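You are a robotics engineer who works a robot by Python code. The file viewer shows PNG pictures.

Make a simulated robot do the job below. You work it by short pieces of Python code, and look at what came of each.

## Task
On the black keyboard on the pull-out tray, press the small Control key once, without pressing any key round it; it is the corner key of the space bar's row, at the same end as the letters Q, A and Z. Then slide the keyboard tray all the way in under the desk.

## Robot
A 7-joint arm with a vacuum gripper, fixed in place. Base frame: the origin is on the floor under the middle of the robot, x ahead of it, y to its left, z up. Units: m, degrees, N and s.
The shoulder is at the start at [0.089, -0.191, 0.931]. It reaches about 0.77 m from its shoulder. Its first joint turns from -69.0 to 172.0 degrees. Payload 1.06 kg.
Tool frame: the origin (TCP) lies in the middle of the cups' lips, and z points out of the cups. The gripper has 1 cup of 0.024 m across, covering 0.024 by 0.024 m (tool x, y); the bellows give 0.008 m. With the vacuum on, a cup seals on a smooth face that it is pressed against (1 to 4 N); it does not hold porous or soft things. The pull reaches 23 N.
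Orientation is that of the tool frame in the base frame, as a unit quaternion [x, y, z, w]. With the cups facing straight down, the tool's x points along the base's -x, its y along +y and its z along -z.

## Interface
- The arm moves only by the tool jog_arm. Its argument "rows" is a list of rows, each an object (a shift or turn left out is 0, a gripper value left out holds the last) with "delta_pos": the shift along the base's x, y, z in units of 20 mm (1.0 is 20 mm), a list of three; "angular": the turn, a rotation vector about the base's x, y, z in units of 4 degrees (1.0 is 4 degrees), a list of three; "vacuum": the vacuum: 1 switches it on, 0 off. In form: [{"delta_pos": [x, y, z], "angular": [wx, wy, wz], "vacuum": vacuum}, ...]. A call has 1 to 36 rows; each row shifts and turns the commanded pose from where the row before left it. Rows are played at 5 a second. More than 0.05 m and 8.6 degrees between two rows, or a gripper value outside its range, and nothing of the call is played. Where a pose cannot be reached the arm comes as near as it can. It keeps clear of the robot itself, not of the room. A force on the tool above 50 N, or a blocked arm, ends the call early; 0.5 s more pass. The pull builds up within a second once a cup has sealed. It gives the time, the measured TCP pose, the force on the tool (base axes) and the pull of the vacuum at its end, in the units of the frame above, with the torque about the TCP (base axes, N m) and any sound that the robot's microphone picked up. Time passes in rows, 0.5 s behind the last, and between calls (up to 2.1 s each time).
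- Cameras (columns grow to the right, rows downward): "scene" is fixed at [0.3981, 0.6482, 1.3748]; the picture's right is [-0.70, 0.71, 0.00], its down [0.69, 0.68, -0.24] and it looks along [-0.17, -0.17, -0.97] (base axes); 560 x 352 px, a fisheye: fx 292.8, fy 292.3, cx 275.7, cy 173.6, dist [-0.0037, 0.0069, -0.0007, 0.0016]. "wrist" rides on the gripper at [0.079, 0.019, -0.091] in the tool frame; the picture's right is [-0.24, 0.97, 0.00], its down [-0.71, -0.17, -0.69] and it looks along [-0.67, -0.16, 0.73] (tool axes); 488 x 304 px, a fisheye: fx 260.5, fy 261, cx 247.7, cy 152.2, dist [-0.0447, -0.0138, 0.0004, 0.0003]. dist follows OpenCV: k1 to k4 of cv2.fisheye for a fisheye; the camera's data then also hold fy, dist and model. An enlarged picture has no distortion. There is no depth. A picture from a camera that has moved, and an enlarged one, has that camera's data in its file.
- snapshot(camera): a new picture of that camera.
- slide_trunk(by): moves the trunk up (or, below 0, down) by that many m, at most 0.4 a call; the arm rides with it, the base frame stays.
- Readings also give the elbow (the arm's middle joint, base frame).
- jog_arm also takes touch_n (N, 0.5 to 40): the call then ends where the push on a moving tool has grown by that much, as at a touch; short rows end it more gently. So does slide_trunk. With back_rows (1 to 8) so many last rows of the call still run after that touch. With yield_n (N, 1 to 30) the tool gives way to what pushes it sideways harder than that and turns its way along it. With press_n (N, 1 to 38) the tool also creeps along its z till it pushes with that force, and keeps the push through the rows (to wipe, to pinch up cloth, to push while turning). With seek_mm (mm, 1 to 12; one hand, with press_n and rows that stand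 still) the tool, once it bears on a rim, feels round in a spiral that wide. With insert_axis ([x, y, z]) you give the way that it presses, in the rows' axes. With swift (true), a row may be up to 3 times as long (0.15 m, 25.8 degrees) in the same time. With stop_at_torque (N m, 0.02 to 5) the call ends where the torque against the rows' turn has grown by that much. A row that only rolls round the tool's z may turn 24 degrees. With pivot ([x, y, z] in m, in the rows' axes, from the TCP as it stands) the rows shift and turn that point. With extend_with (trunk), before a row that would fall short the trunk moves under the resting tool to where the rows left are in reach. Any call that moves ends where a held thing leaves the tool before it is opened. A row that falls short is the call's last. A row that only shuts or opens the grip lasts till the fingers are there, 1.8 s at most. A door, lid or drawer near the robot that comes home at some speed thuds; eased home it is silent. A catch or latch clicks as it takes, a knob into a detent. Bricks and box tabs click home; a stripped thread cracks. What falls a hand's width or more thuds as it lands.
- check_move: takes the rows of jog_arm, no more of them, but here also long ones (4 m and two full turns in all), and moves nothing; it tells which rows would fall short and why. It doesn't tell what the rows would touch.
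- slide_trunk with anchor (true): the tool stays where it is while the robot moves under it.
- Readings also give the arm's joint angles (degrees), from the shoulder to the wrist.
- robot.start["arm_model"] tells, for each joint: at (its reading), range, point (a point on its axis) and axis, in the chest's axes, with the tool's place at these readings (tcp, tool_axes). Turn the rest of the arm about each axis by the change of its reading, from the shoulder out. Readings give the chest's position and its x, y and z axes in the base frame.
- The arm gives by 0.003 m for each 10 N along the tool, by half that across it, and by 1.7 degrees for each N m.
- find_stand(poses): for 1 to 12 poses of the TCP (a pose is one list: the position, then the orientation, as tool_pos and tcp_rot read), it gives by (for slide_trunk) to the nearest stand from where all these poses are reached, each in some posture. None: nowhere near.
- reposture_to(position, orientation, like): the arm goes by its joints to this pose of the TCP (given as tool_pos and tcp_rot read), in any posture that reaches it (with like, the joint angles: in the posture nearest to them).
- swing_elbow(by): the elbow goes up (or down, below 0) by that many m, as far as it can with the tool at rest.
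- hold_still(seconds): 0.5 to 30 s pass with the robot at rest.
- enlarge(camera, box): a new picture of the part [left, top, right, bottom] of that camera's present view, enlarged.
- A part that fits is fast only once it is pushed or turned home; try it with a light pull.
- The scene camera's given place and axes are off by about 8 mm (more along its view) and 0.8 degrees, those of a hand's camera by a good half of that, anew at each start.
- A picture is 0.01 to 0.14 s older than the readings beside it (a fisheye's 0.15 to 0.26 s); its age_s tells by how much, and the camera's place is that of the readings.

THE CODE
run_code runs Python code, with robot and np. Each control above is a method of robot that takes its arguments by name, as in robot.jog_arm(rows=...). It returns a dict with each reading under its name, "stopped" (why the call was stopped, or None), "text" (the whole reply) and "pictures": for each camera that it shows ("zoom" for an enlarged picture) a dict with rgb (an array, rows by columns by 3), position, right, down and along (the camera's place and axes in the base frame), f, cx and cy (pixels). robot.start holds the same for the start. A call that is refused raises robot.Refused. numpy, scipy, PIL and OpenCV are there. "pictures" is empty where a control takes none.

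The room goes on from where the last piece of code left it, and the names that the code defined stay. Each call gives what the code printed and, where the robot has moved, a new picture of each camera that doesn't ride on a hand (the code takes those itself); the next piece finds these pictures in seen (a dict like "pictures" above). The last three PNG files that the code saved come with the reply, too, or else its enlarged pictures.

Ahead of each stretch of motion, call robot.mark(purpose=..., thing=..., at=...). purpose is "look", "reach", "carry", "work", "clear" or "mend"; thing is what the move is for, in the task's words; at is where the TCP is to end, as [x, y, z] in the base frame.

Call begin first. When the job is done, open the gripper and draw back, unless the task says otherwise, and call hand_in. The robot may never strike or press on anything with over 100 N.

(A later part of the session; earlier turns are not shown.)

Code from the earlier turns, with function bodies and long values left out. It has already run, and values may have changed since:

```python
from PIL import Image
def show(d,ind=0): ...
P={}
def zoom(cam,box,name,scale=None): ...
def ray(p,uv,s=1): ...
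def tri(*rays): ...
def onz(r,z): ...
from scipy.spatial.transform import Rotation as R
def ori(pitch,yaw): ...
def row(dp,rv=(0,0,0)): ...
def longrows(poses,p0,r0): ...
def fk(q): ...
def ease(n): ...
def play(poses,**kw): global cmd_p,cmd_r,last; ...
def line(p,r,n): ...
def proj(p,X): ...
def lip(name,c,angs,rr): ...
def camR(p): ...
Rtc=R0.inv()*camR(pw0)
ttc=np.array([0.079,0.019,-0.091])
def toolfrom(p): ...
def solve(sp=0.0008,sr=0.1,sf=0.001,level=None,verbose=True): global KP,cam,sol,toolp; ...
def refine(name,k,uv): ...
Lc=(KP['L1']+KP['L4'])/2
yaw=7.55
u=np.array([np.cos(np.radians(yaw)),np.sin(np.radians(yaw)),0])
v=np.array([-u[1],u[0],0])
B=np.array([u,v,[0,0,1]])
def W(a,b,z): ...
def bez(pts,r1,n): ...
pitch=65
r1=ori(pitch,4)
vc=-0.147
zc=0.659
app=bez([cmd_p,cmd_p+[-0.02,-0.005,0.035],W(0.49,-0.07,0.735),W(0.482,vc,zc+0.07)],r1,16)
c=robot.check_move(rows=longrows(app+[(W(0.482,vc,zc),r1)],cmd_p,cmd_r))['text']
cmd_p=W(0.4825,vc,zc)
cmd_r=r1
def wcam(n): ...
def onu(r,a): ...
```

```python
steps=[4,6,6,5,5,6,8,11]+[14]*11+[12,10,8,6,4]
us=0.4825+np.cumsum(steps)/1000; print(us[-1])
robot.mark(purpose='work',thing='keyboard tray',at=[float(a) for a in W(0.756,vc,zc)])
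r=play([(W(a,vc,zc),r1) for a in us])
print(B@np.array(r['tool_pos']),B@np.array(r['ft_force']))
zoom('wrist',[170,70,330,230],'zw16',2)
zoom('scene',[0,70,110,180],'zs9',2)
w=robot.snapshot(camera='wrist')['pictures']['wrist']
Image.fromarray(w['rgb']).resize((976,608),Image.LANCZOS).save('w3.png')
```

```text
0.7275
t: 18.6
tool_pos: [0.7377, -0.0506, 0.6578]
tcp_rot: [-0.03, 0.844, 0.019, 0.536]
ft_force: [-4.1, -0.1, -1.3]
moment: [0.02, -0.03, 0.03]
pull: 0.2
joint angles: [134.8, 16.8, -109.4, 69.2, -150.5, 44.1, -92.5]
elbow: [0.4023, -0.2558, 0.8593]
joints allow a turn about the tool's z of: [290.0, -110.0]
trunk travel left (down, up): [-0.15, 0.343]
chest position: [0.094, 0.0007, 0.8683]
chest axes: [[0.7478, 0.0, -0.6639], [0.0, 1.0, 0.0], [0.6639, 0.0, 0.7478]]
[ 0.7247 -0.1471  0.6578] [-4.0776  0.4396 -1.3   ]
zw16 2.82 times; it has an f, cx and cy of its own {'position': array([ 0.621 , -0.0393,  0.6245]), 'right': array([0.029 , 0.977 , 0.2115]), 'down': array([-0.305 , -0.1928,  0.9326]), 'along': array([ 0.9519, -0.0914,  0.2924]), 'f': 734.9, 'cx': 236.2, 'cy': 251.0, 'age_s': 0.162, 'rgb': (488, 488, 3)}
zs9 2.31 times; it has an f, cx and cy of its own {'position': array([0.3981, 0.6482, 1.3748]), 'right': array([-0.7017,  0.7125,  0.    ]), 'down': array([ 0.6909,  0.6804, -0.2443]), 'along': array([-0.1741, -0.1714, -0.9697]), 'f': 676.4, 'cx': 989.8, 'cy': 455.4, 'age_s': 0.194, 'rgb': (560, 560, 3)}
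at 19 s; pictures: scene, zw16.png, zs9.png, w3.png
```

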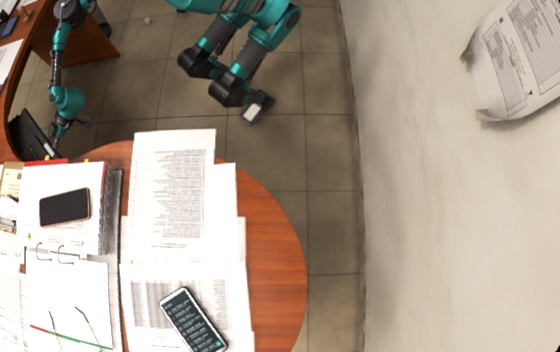

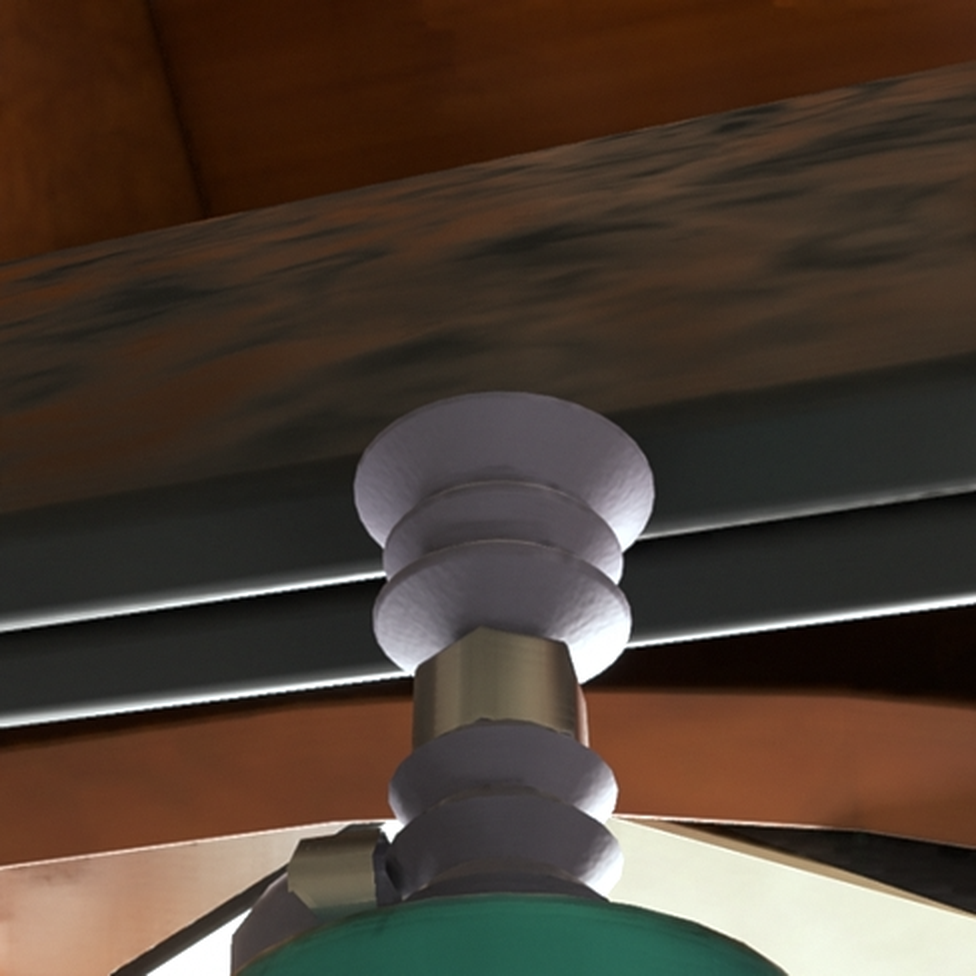

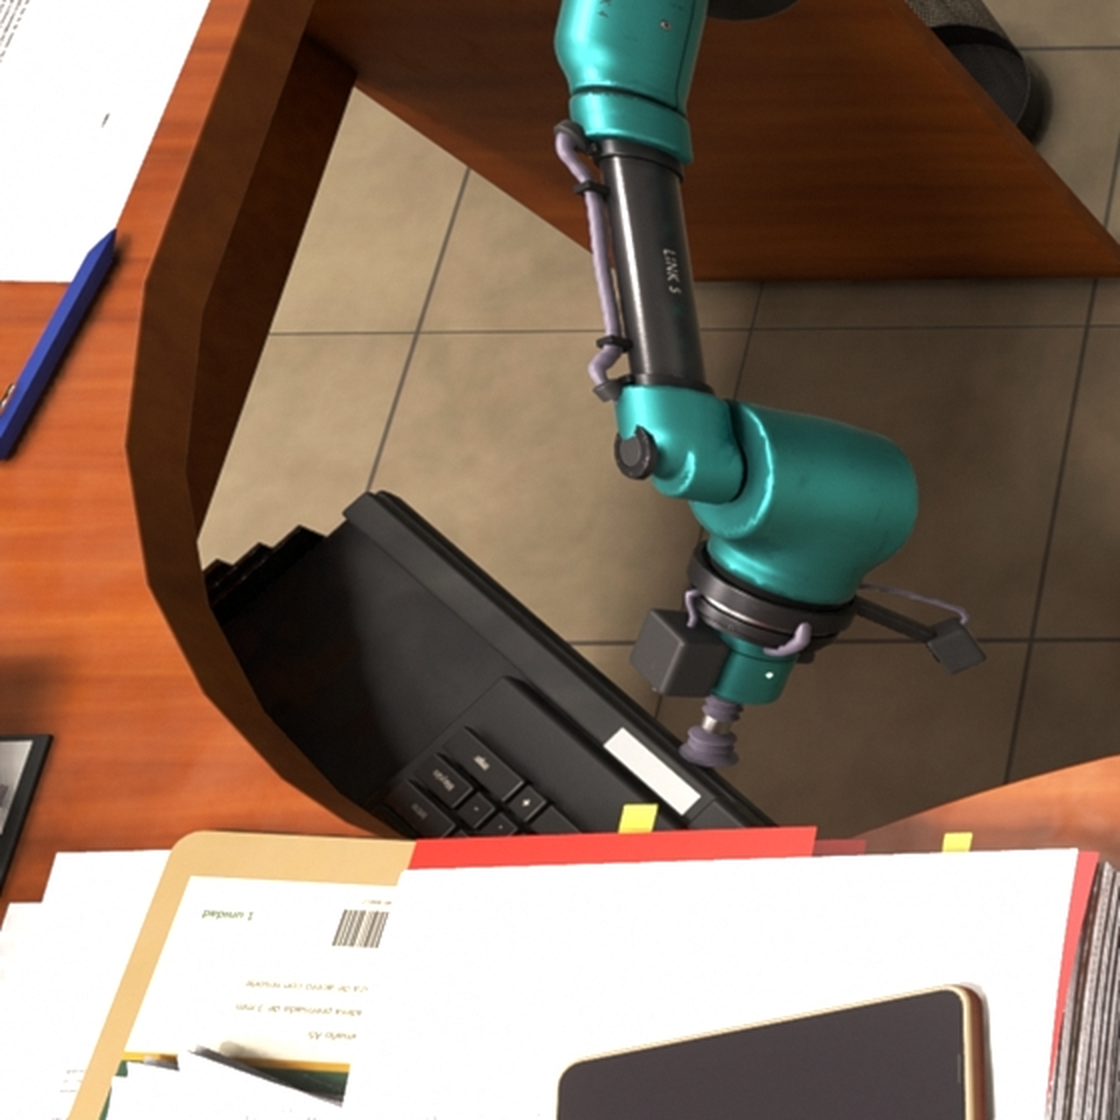

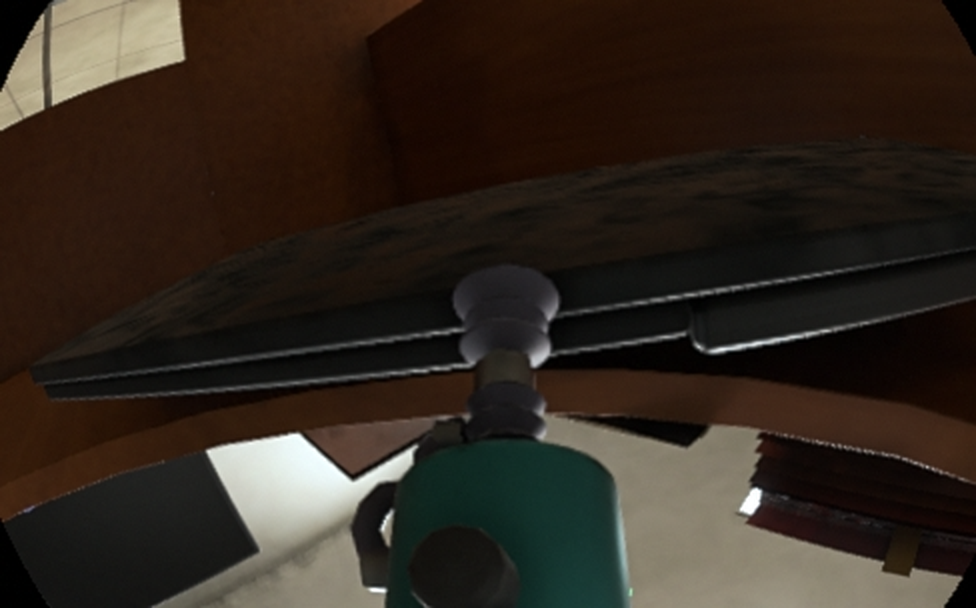

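```python
c9=cam(sol.x,'zs9')
for uv in [(298,526),(259,543),(218,560)]: print(B@onz(ray(c9,uv,2),0.678))
print('label',B@onz(ray(c9,(620,728),2),0.6776),B@KP['L1'])
us=0.7275+0.003*np.arange(1,24)
robot.mark(purpose='work',thing='keyboard tray',at=[float(a) for a in W(0.775,vc,zc)])
r=play([(W(a,vc,zc),r1) for a in us],touch_n=10)
print(B@np.array(r['tool_pos']),B@np.array(r['ft_force']))
zoom('wrist',[170,70,330,230],'zw17',2)
zoom('scene',[0,100,65,165],'zs10',2)
w=robot.snapshot(camera='wrist')['pictures']['wrist']
Image.fromarray(w['rgb']).resize((976,608),Image.LANCZOS).save('w4.png')
```

```text
[ 0.7603 -0.4263  0.678 ]
[ 0.7805 -0.4354  0.678 ]
[ 0.8014 -0.4455  0.678 ]
label [ 0.7292 -0.1774  0.6776] [ 0.5166 -0.1765  0.6777]
t: 22.1
tool_pos: [0.7759, -0.0458, 0.6574]
tcp_rot: [-0.03, 0.843, 0.019, 0.537]
ft_force: [-7.1, 0.0, 0.2]
moment: [-0.03, -0.07, 0.03]
pull: 0.0
joint angles: [132.4, 10.6, -108.8, 52.4, -144.2, 35.5, -101.0]
elbow: [0.4101, -0.2183, 0.8487]
joints allow a turn about the tool's z of: [300.0, -90.0]
trunk travel left (down, up): [-0.149, 0.343]
chest position: [0.0938, 0.0007, 0.8684]
chest axes: [[0.748, 0.0, -0.6638], [0.0, 1.0, 0.0], [0.6638, 0.0, 0.748]]
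stopped in row 15: the force on the tool changed by as much as was asked; the commanded pose now lies on the row's line, as far along as the tool got
[ 0.7632 -0.1473  0.6574] [-7.0384  0.9329  0.2   ]
zw17 2.82 times; it has an f, cx and cy of its own {'position': array([ 0.6598, -0.0346,  0.625 ]), 'right': array([0.0312, 0.9766, 0.2129]), 'down': array([-0.3085, -0.1932,  0.9313]), 'along': array([ 0.9506, -0.0947,  0.2953]), 'f': 734.9, 'cx': 236.2, 'cy': 251.0, 'age_s': 0.184, 'rgb': (488, 488, 3)}
zs10 3.56 times; it has an f, cx and cy of its own {'position': array([0.3981, 0.6482, 1.3748]), 'right': array([-0.7017,  0.7125,  0.    ]), 'down': array([ 0.6909,  0.6804, -0.2443]), 'along': array([-0.1741, -0.1714, -0.9697]), 'f': 1042.0, 'cx': 1473.1, 'cy': 495.3, 'age_s': 0.183, 'rgb': (560, 560, 3)}
at 22 s; pictures: scene, zw17.png, zs10.png, w4.png
```

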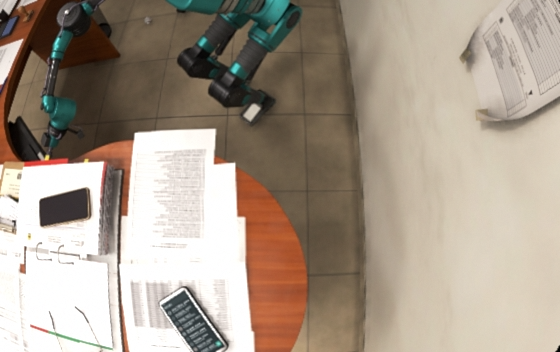

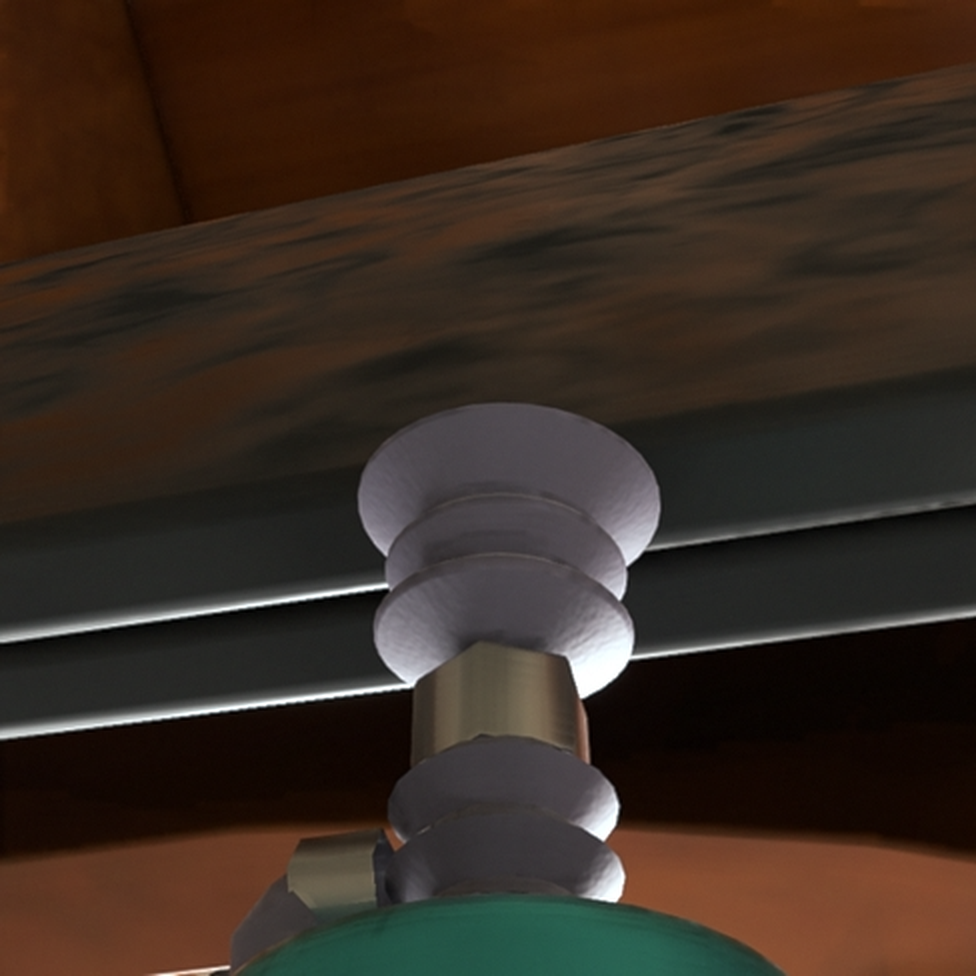

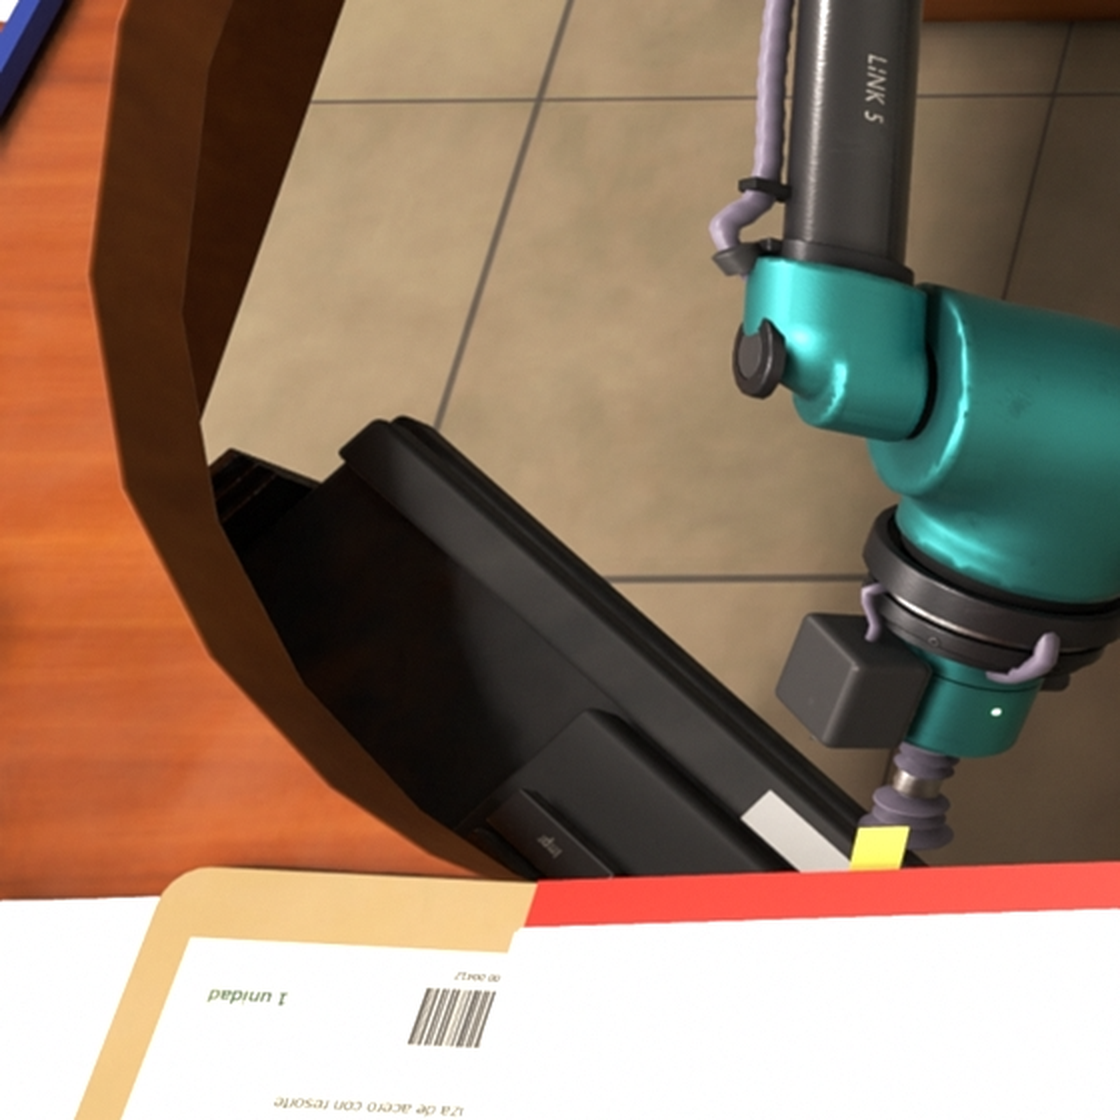

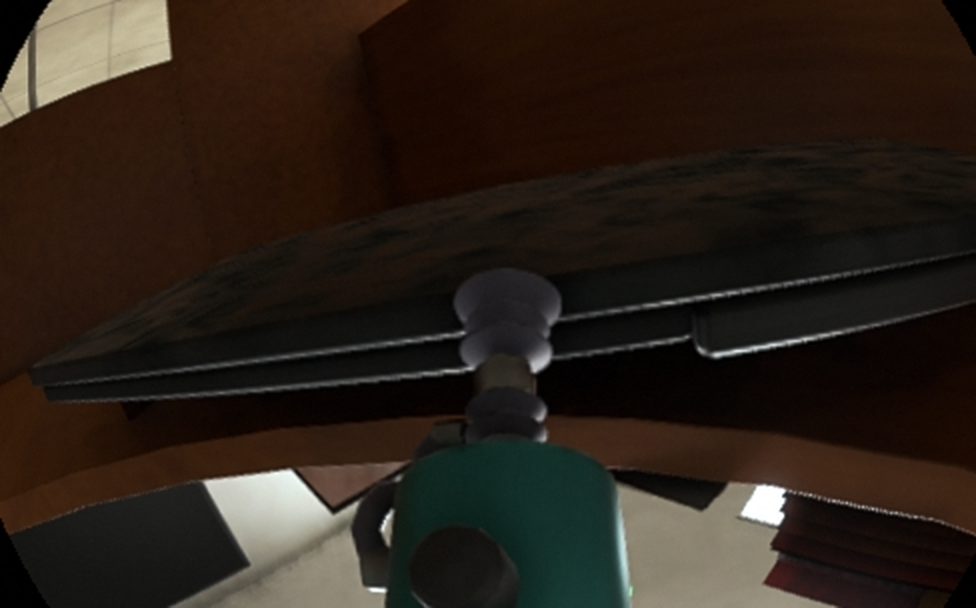

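```python
print('travel',B@(onz(ray(cam(sol.x,'zs10'),(770,791),2),0.6776)-KP['L1']))
p=zoom('scene',[3,110,27,134],'zs11',2)
Image.fromarray((np.clip(p['rgb']/160.,0,1)**0.55*255).astype(np.uint8)).resize((1120,1120),Image.LANCZOS).save('zs11.png')
```

```text
travel [ 0.2505  0.0004 -0.0001]
zs11 7.13 times; it has an f, cx and cy of its own {'position': array([0.3981, 0.6482, 1.3748]), 'right': array([-0.7017,  0.7125,  0.    ]), 'down': array([ 0.6909,  0.6804, -0.2443]), 'along': array([-0.1741, -0.1714, -0.9697]), 'f': 2089.0, 'cx': 2908.5, 'cy': 805.3, 'age_s': 0.183, 'rgb': (560, 560, 3)}
at 22 s; pictures: zs11.png
```

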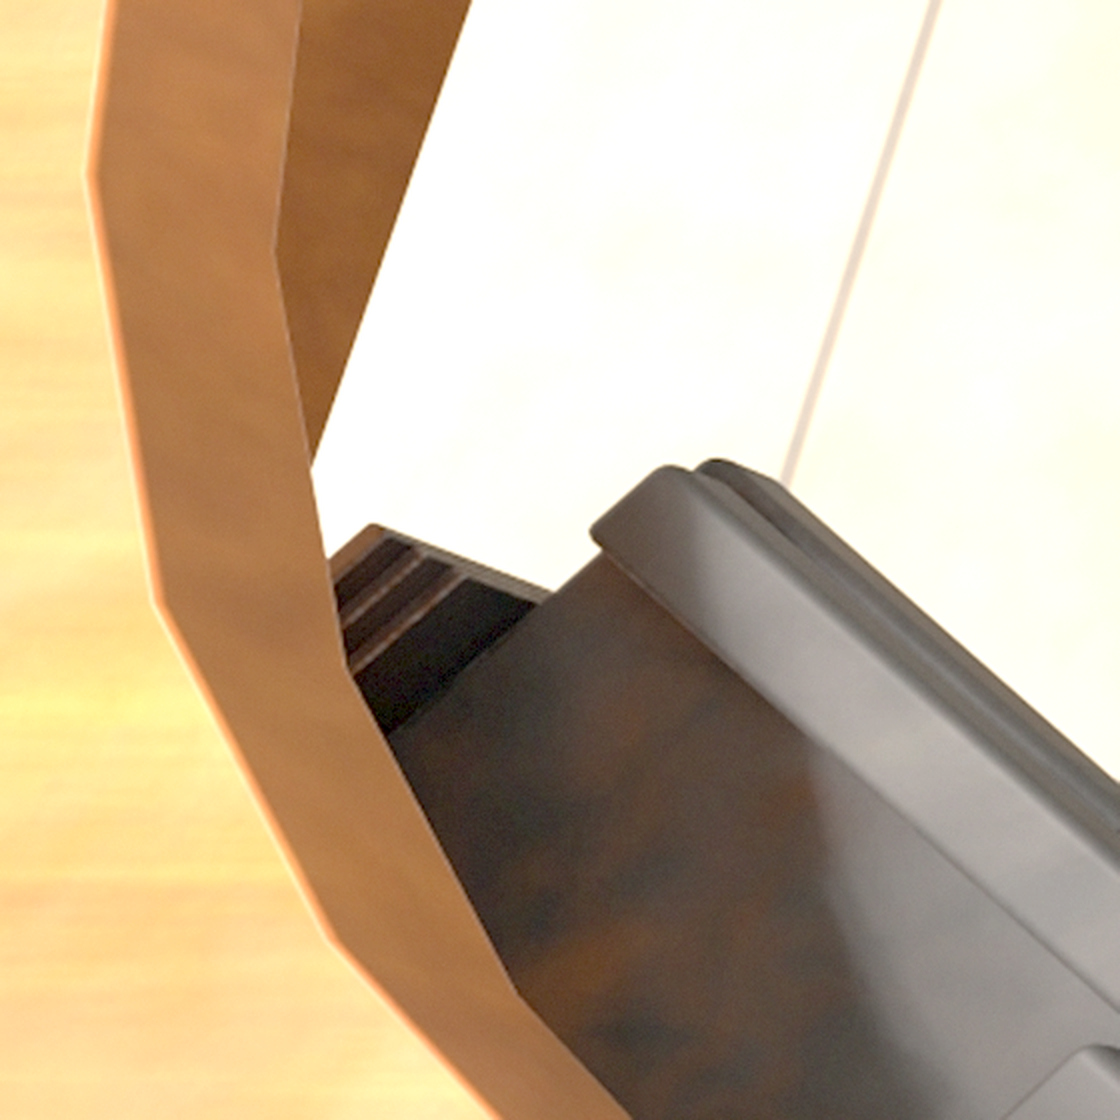

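```python
cmd_p=W(0.765,vc,zc); cmd_r=r1
tgt=W(0.635,vc,0.71)
ps=line(tgt,r1,9)
c=robot.check_move(rows=longrows(ps,cmd_p,cmd_r))['text']; print(c)
if 'fall short' not in c:
    robot.mark(purpose='clear',thing='keyboard tray',at=[float(a) for a in tgt])
    play(ps)
zoom('scene',[0,100,65,165],'zs12',2)
zoom('scene',[0,40,160,180],'zs13',2)
```

```text
every row is in reach
t: 24.2
tool_pos: [0.6493, -0.0622, 0.7083]
tcp_rot: [-0.029, 0.844, 0.018, 0.536]
ft_force: [-0.5, -0.2, 0.2]
moment: [-0.01, 0.0, 0.03]
pull: 0.0
joint angles: [143.4, 28.5, -108.2, 99.8, -150.3, 61.4, -87.4]
elbow: [0.3801, -0.3132, 0.9012]
joints allow a turn about the tool's z of: [290.0, -120.0]
trunk travel left (down, up): [-0.149, 0.343]
chest position: [0.0941, 0.0007, 0.8683]
chest axes: [[0.7477, 0.0, -0.664], [0.0, 1.0, 0.0], [0.664, 0.0, 0.7477]]
zs12 3.56 times; it has an f, cx and cy of its own {'position': array([0.3981, 0.6482, 1.3748]), 'right': array([-0.7017,  0.7125,  0.    ]), 'down': array([ 0.6909,  0.6804, -0.2443]), 'along': array([-0.1741, -0.1714, -0.9697]), 'f': 1042.0, 'cx': 1473.1, 'cy': 495.3, 'age_s': 0.174, 'rgb': (560, 560, 3)}
zs13 1.71 times; it has an f, cx and cy of its own {'position': array([0.3981, 0.6482, 1.3748]), 'right': array([-0.7017,  0.7125,  0.    ]), 'down': array([ 0.6909,  0.6804, -0.2443]), 'along': array([-0.1741, -0.1714, -0.9697]), 'f': 500.6, 'cx': 768.7, 'cy': 458.5, 'age_s': 0.174, 'rgb': (560, 560, 3)}
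at 24 s; pictures: scene, zs12.png, zs13.png
```

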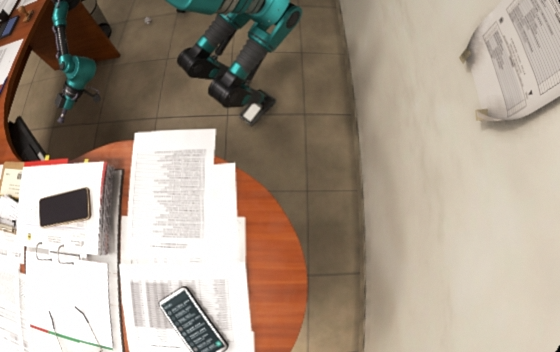

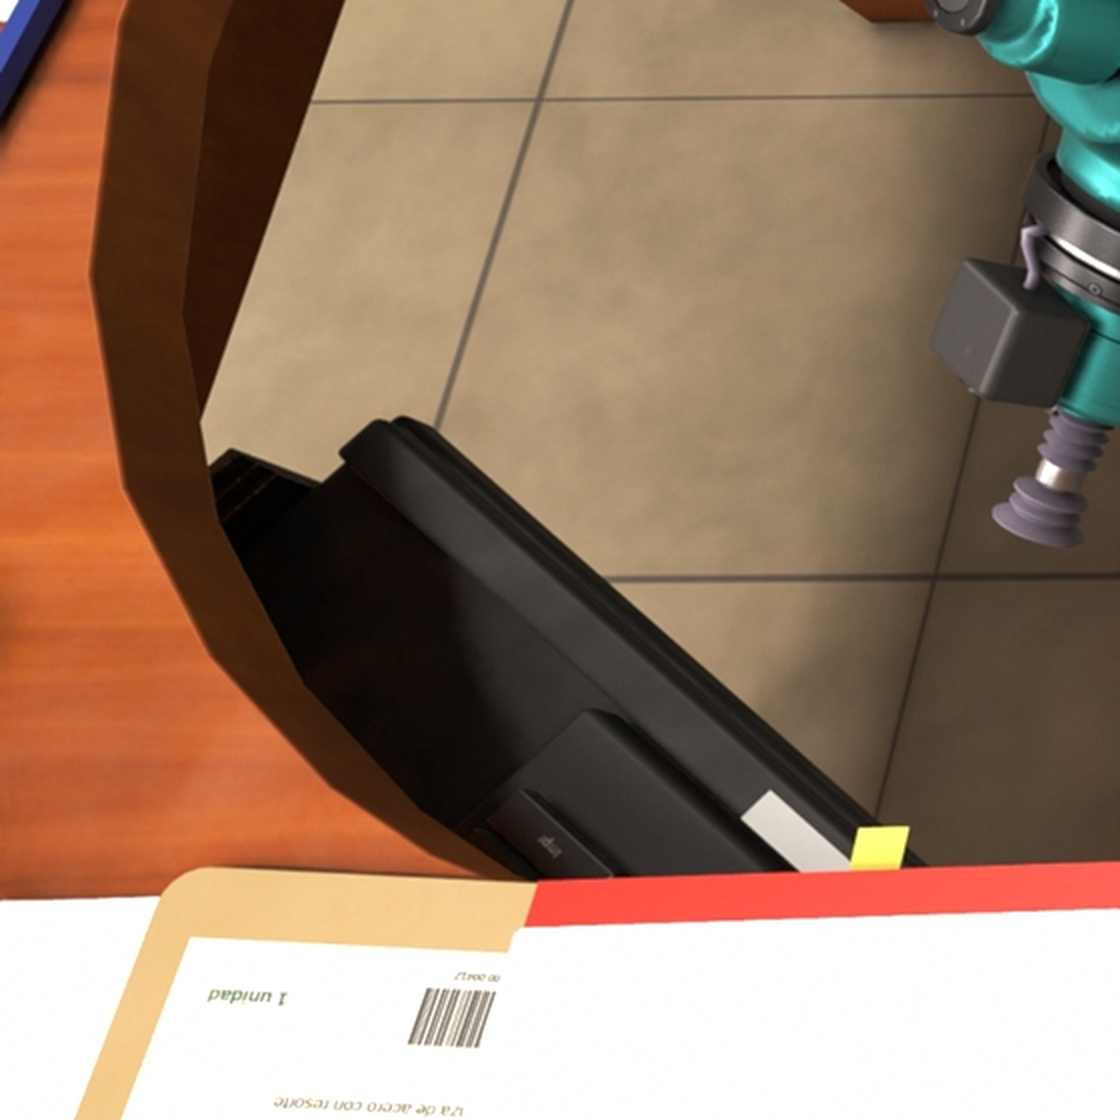

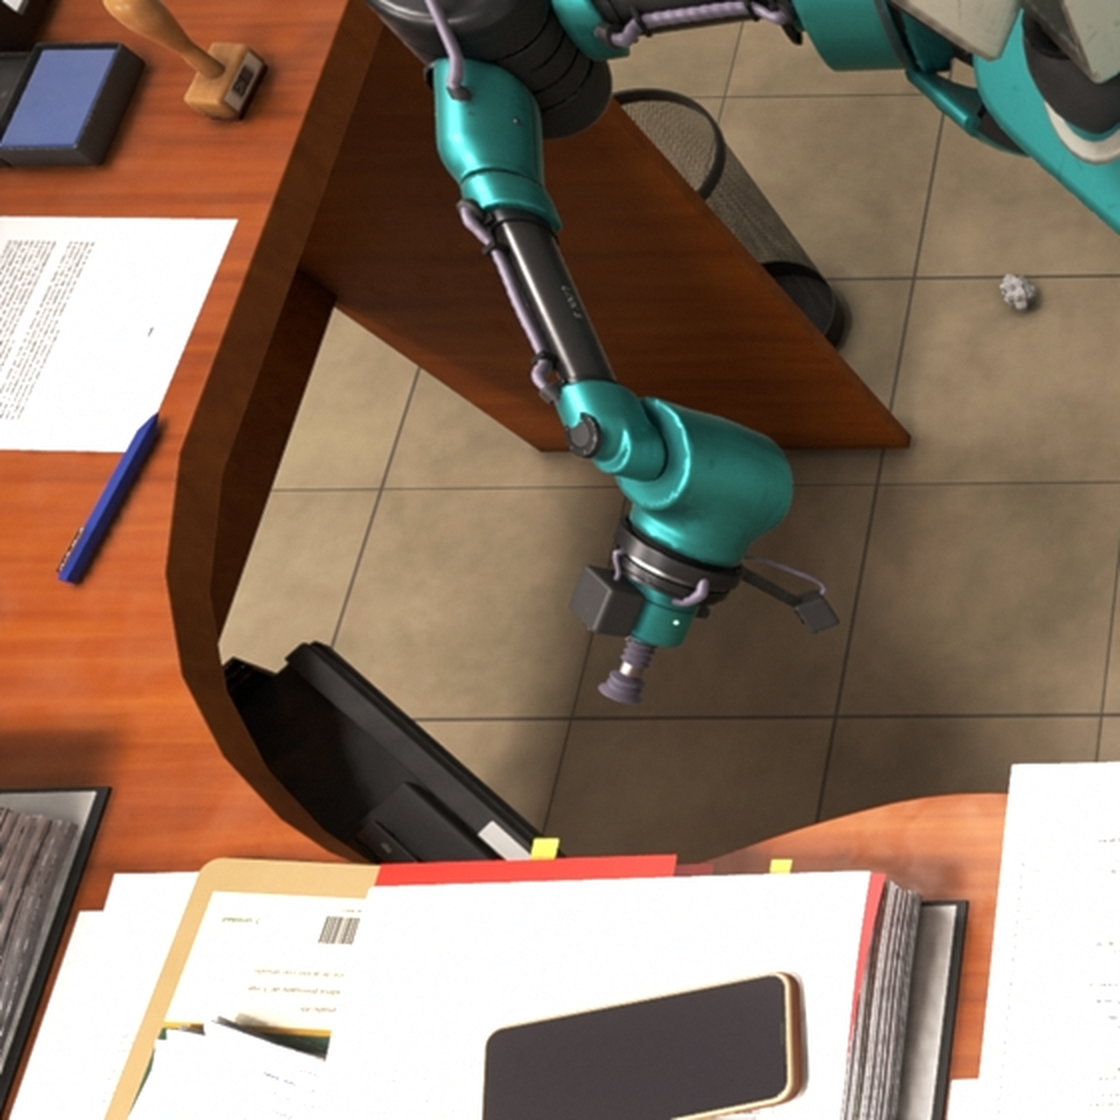

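Request:
hand_in()

```text
Handed in.
```

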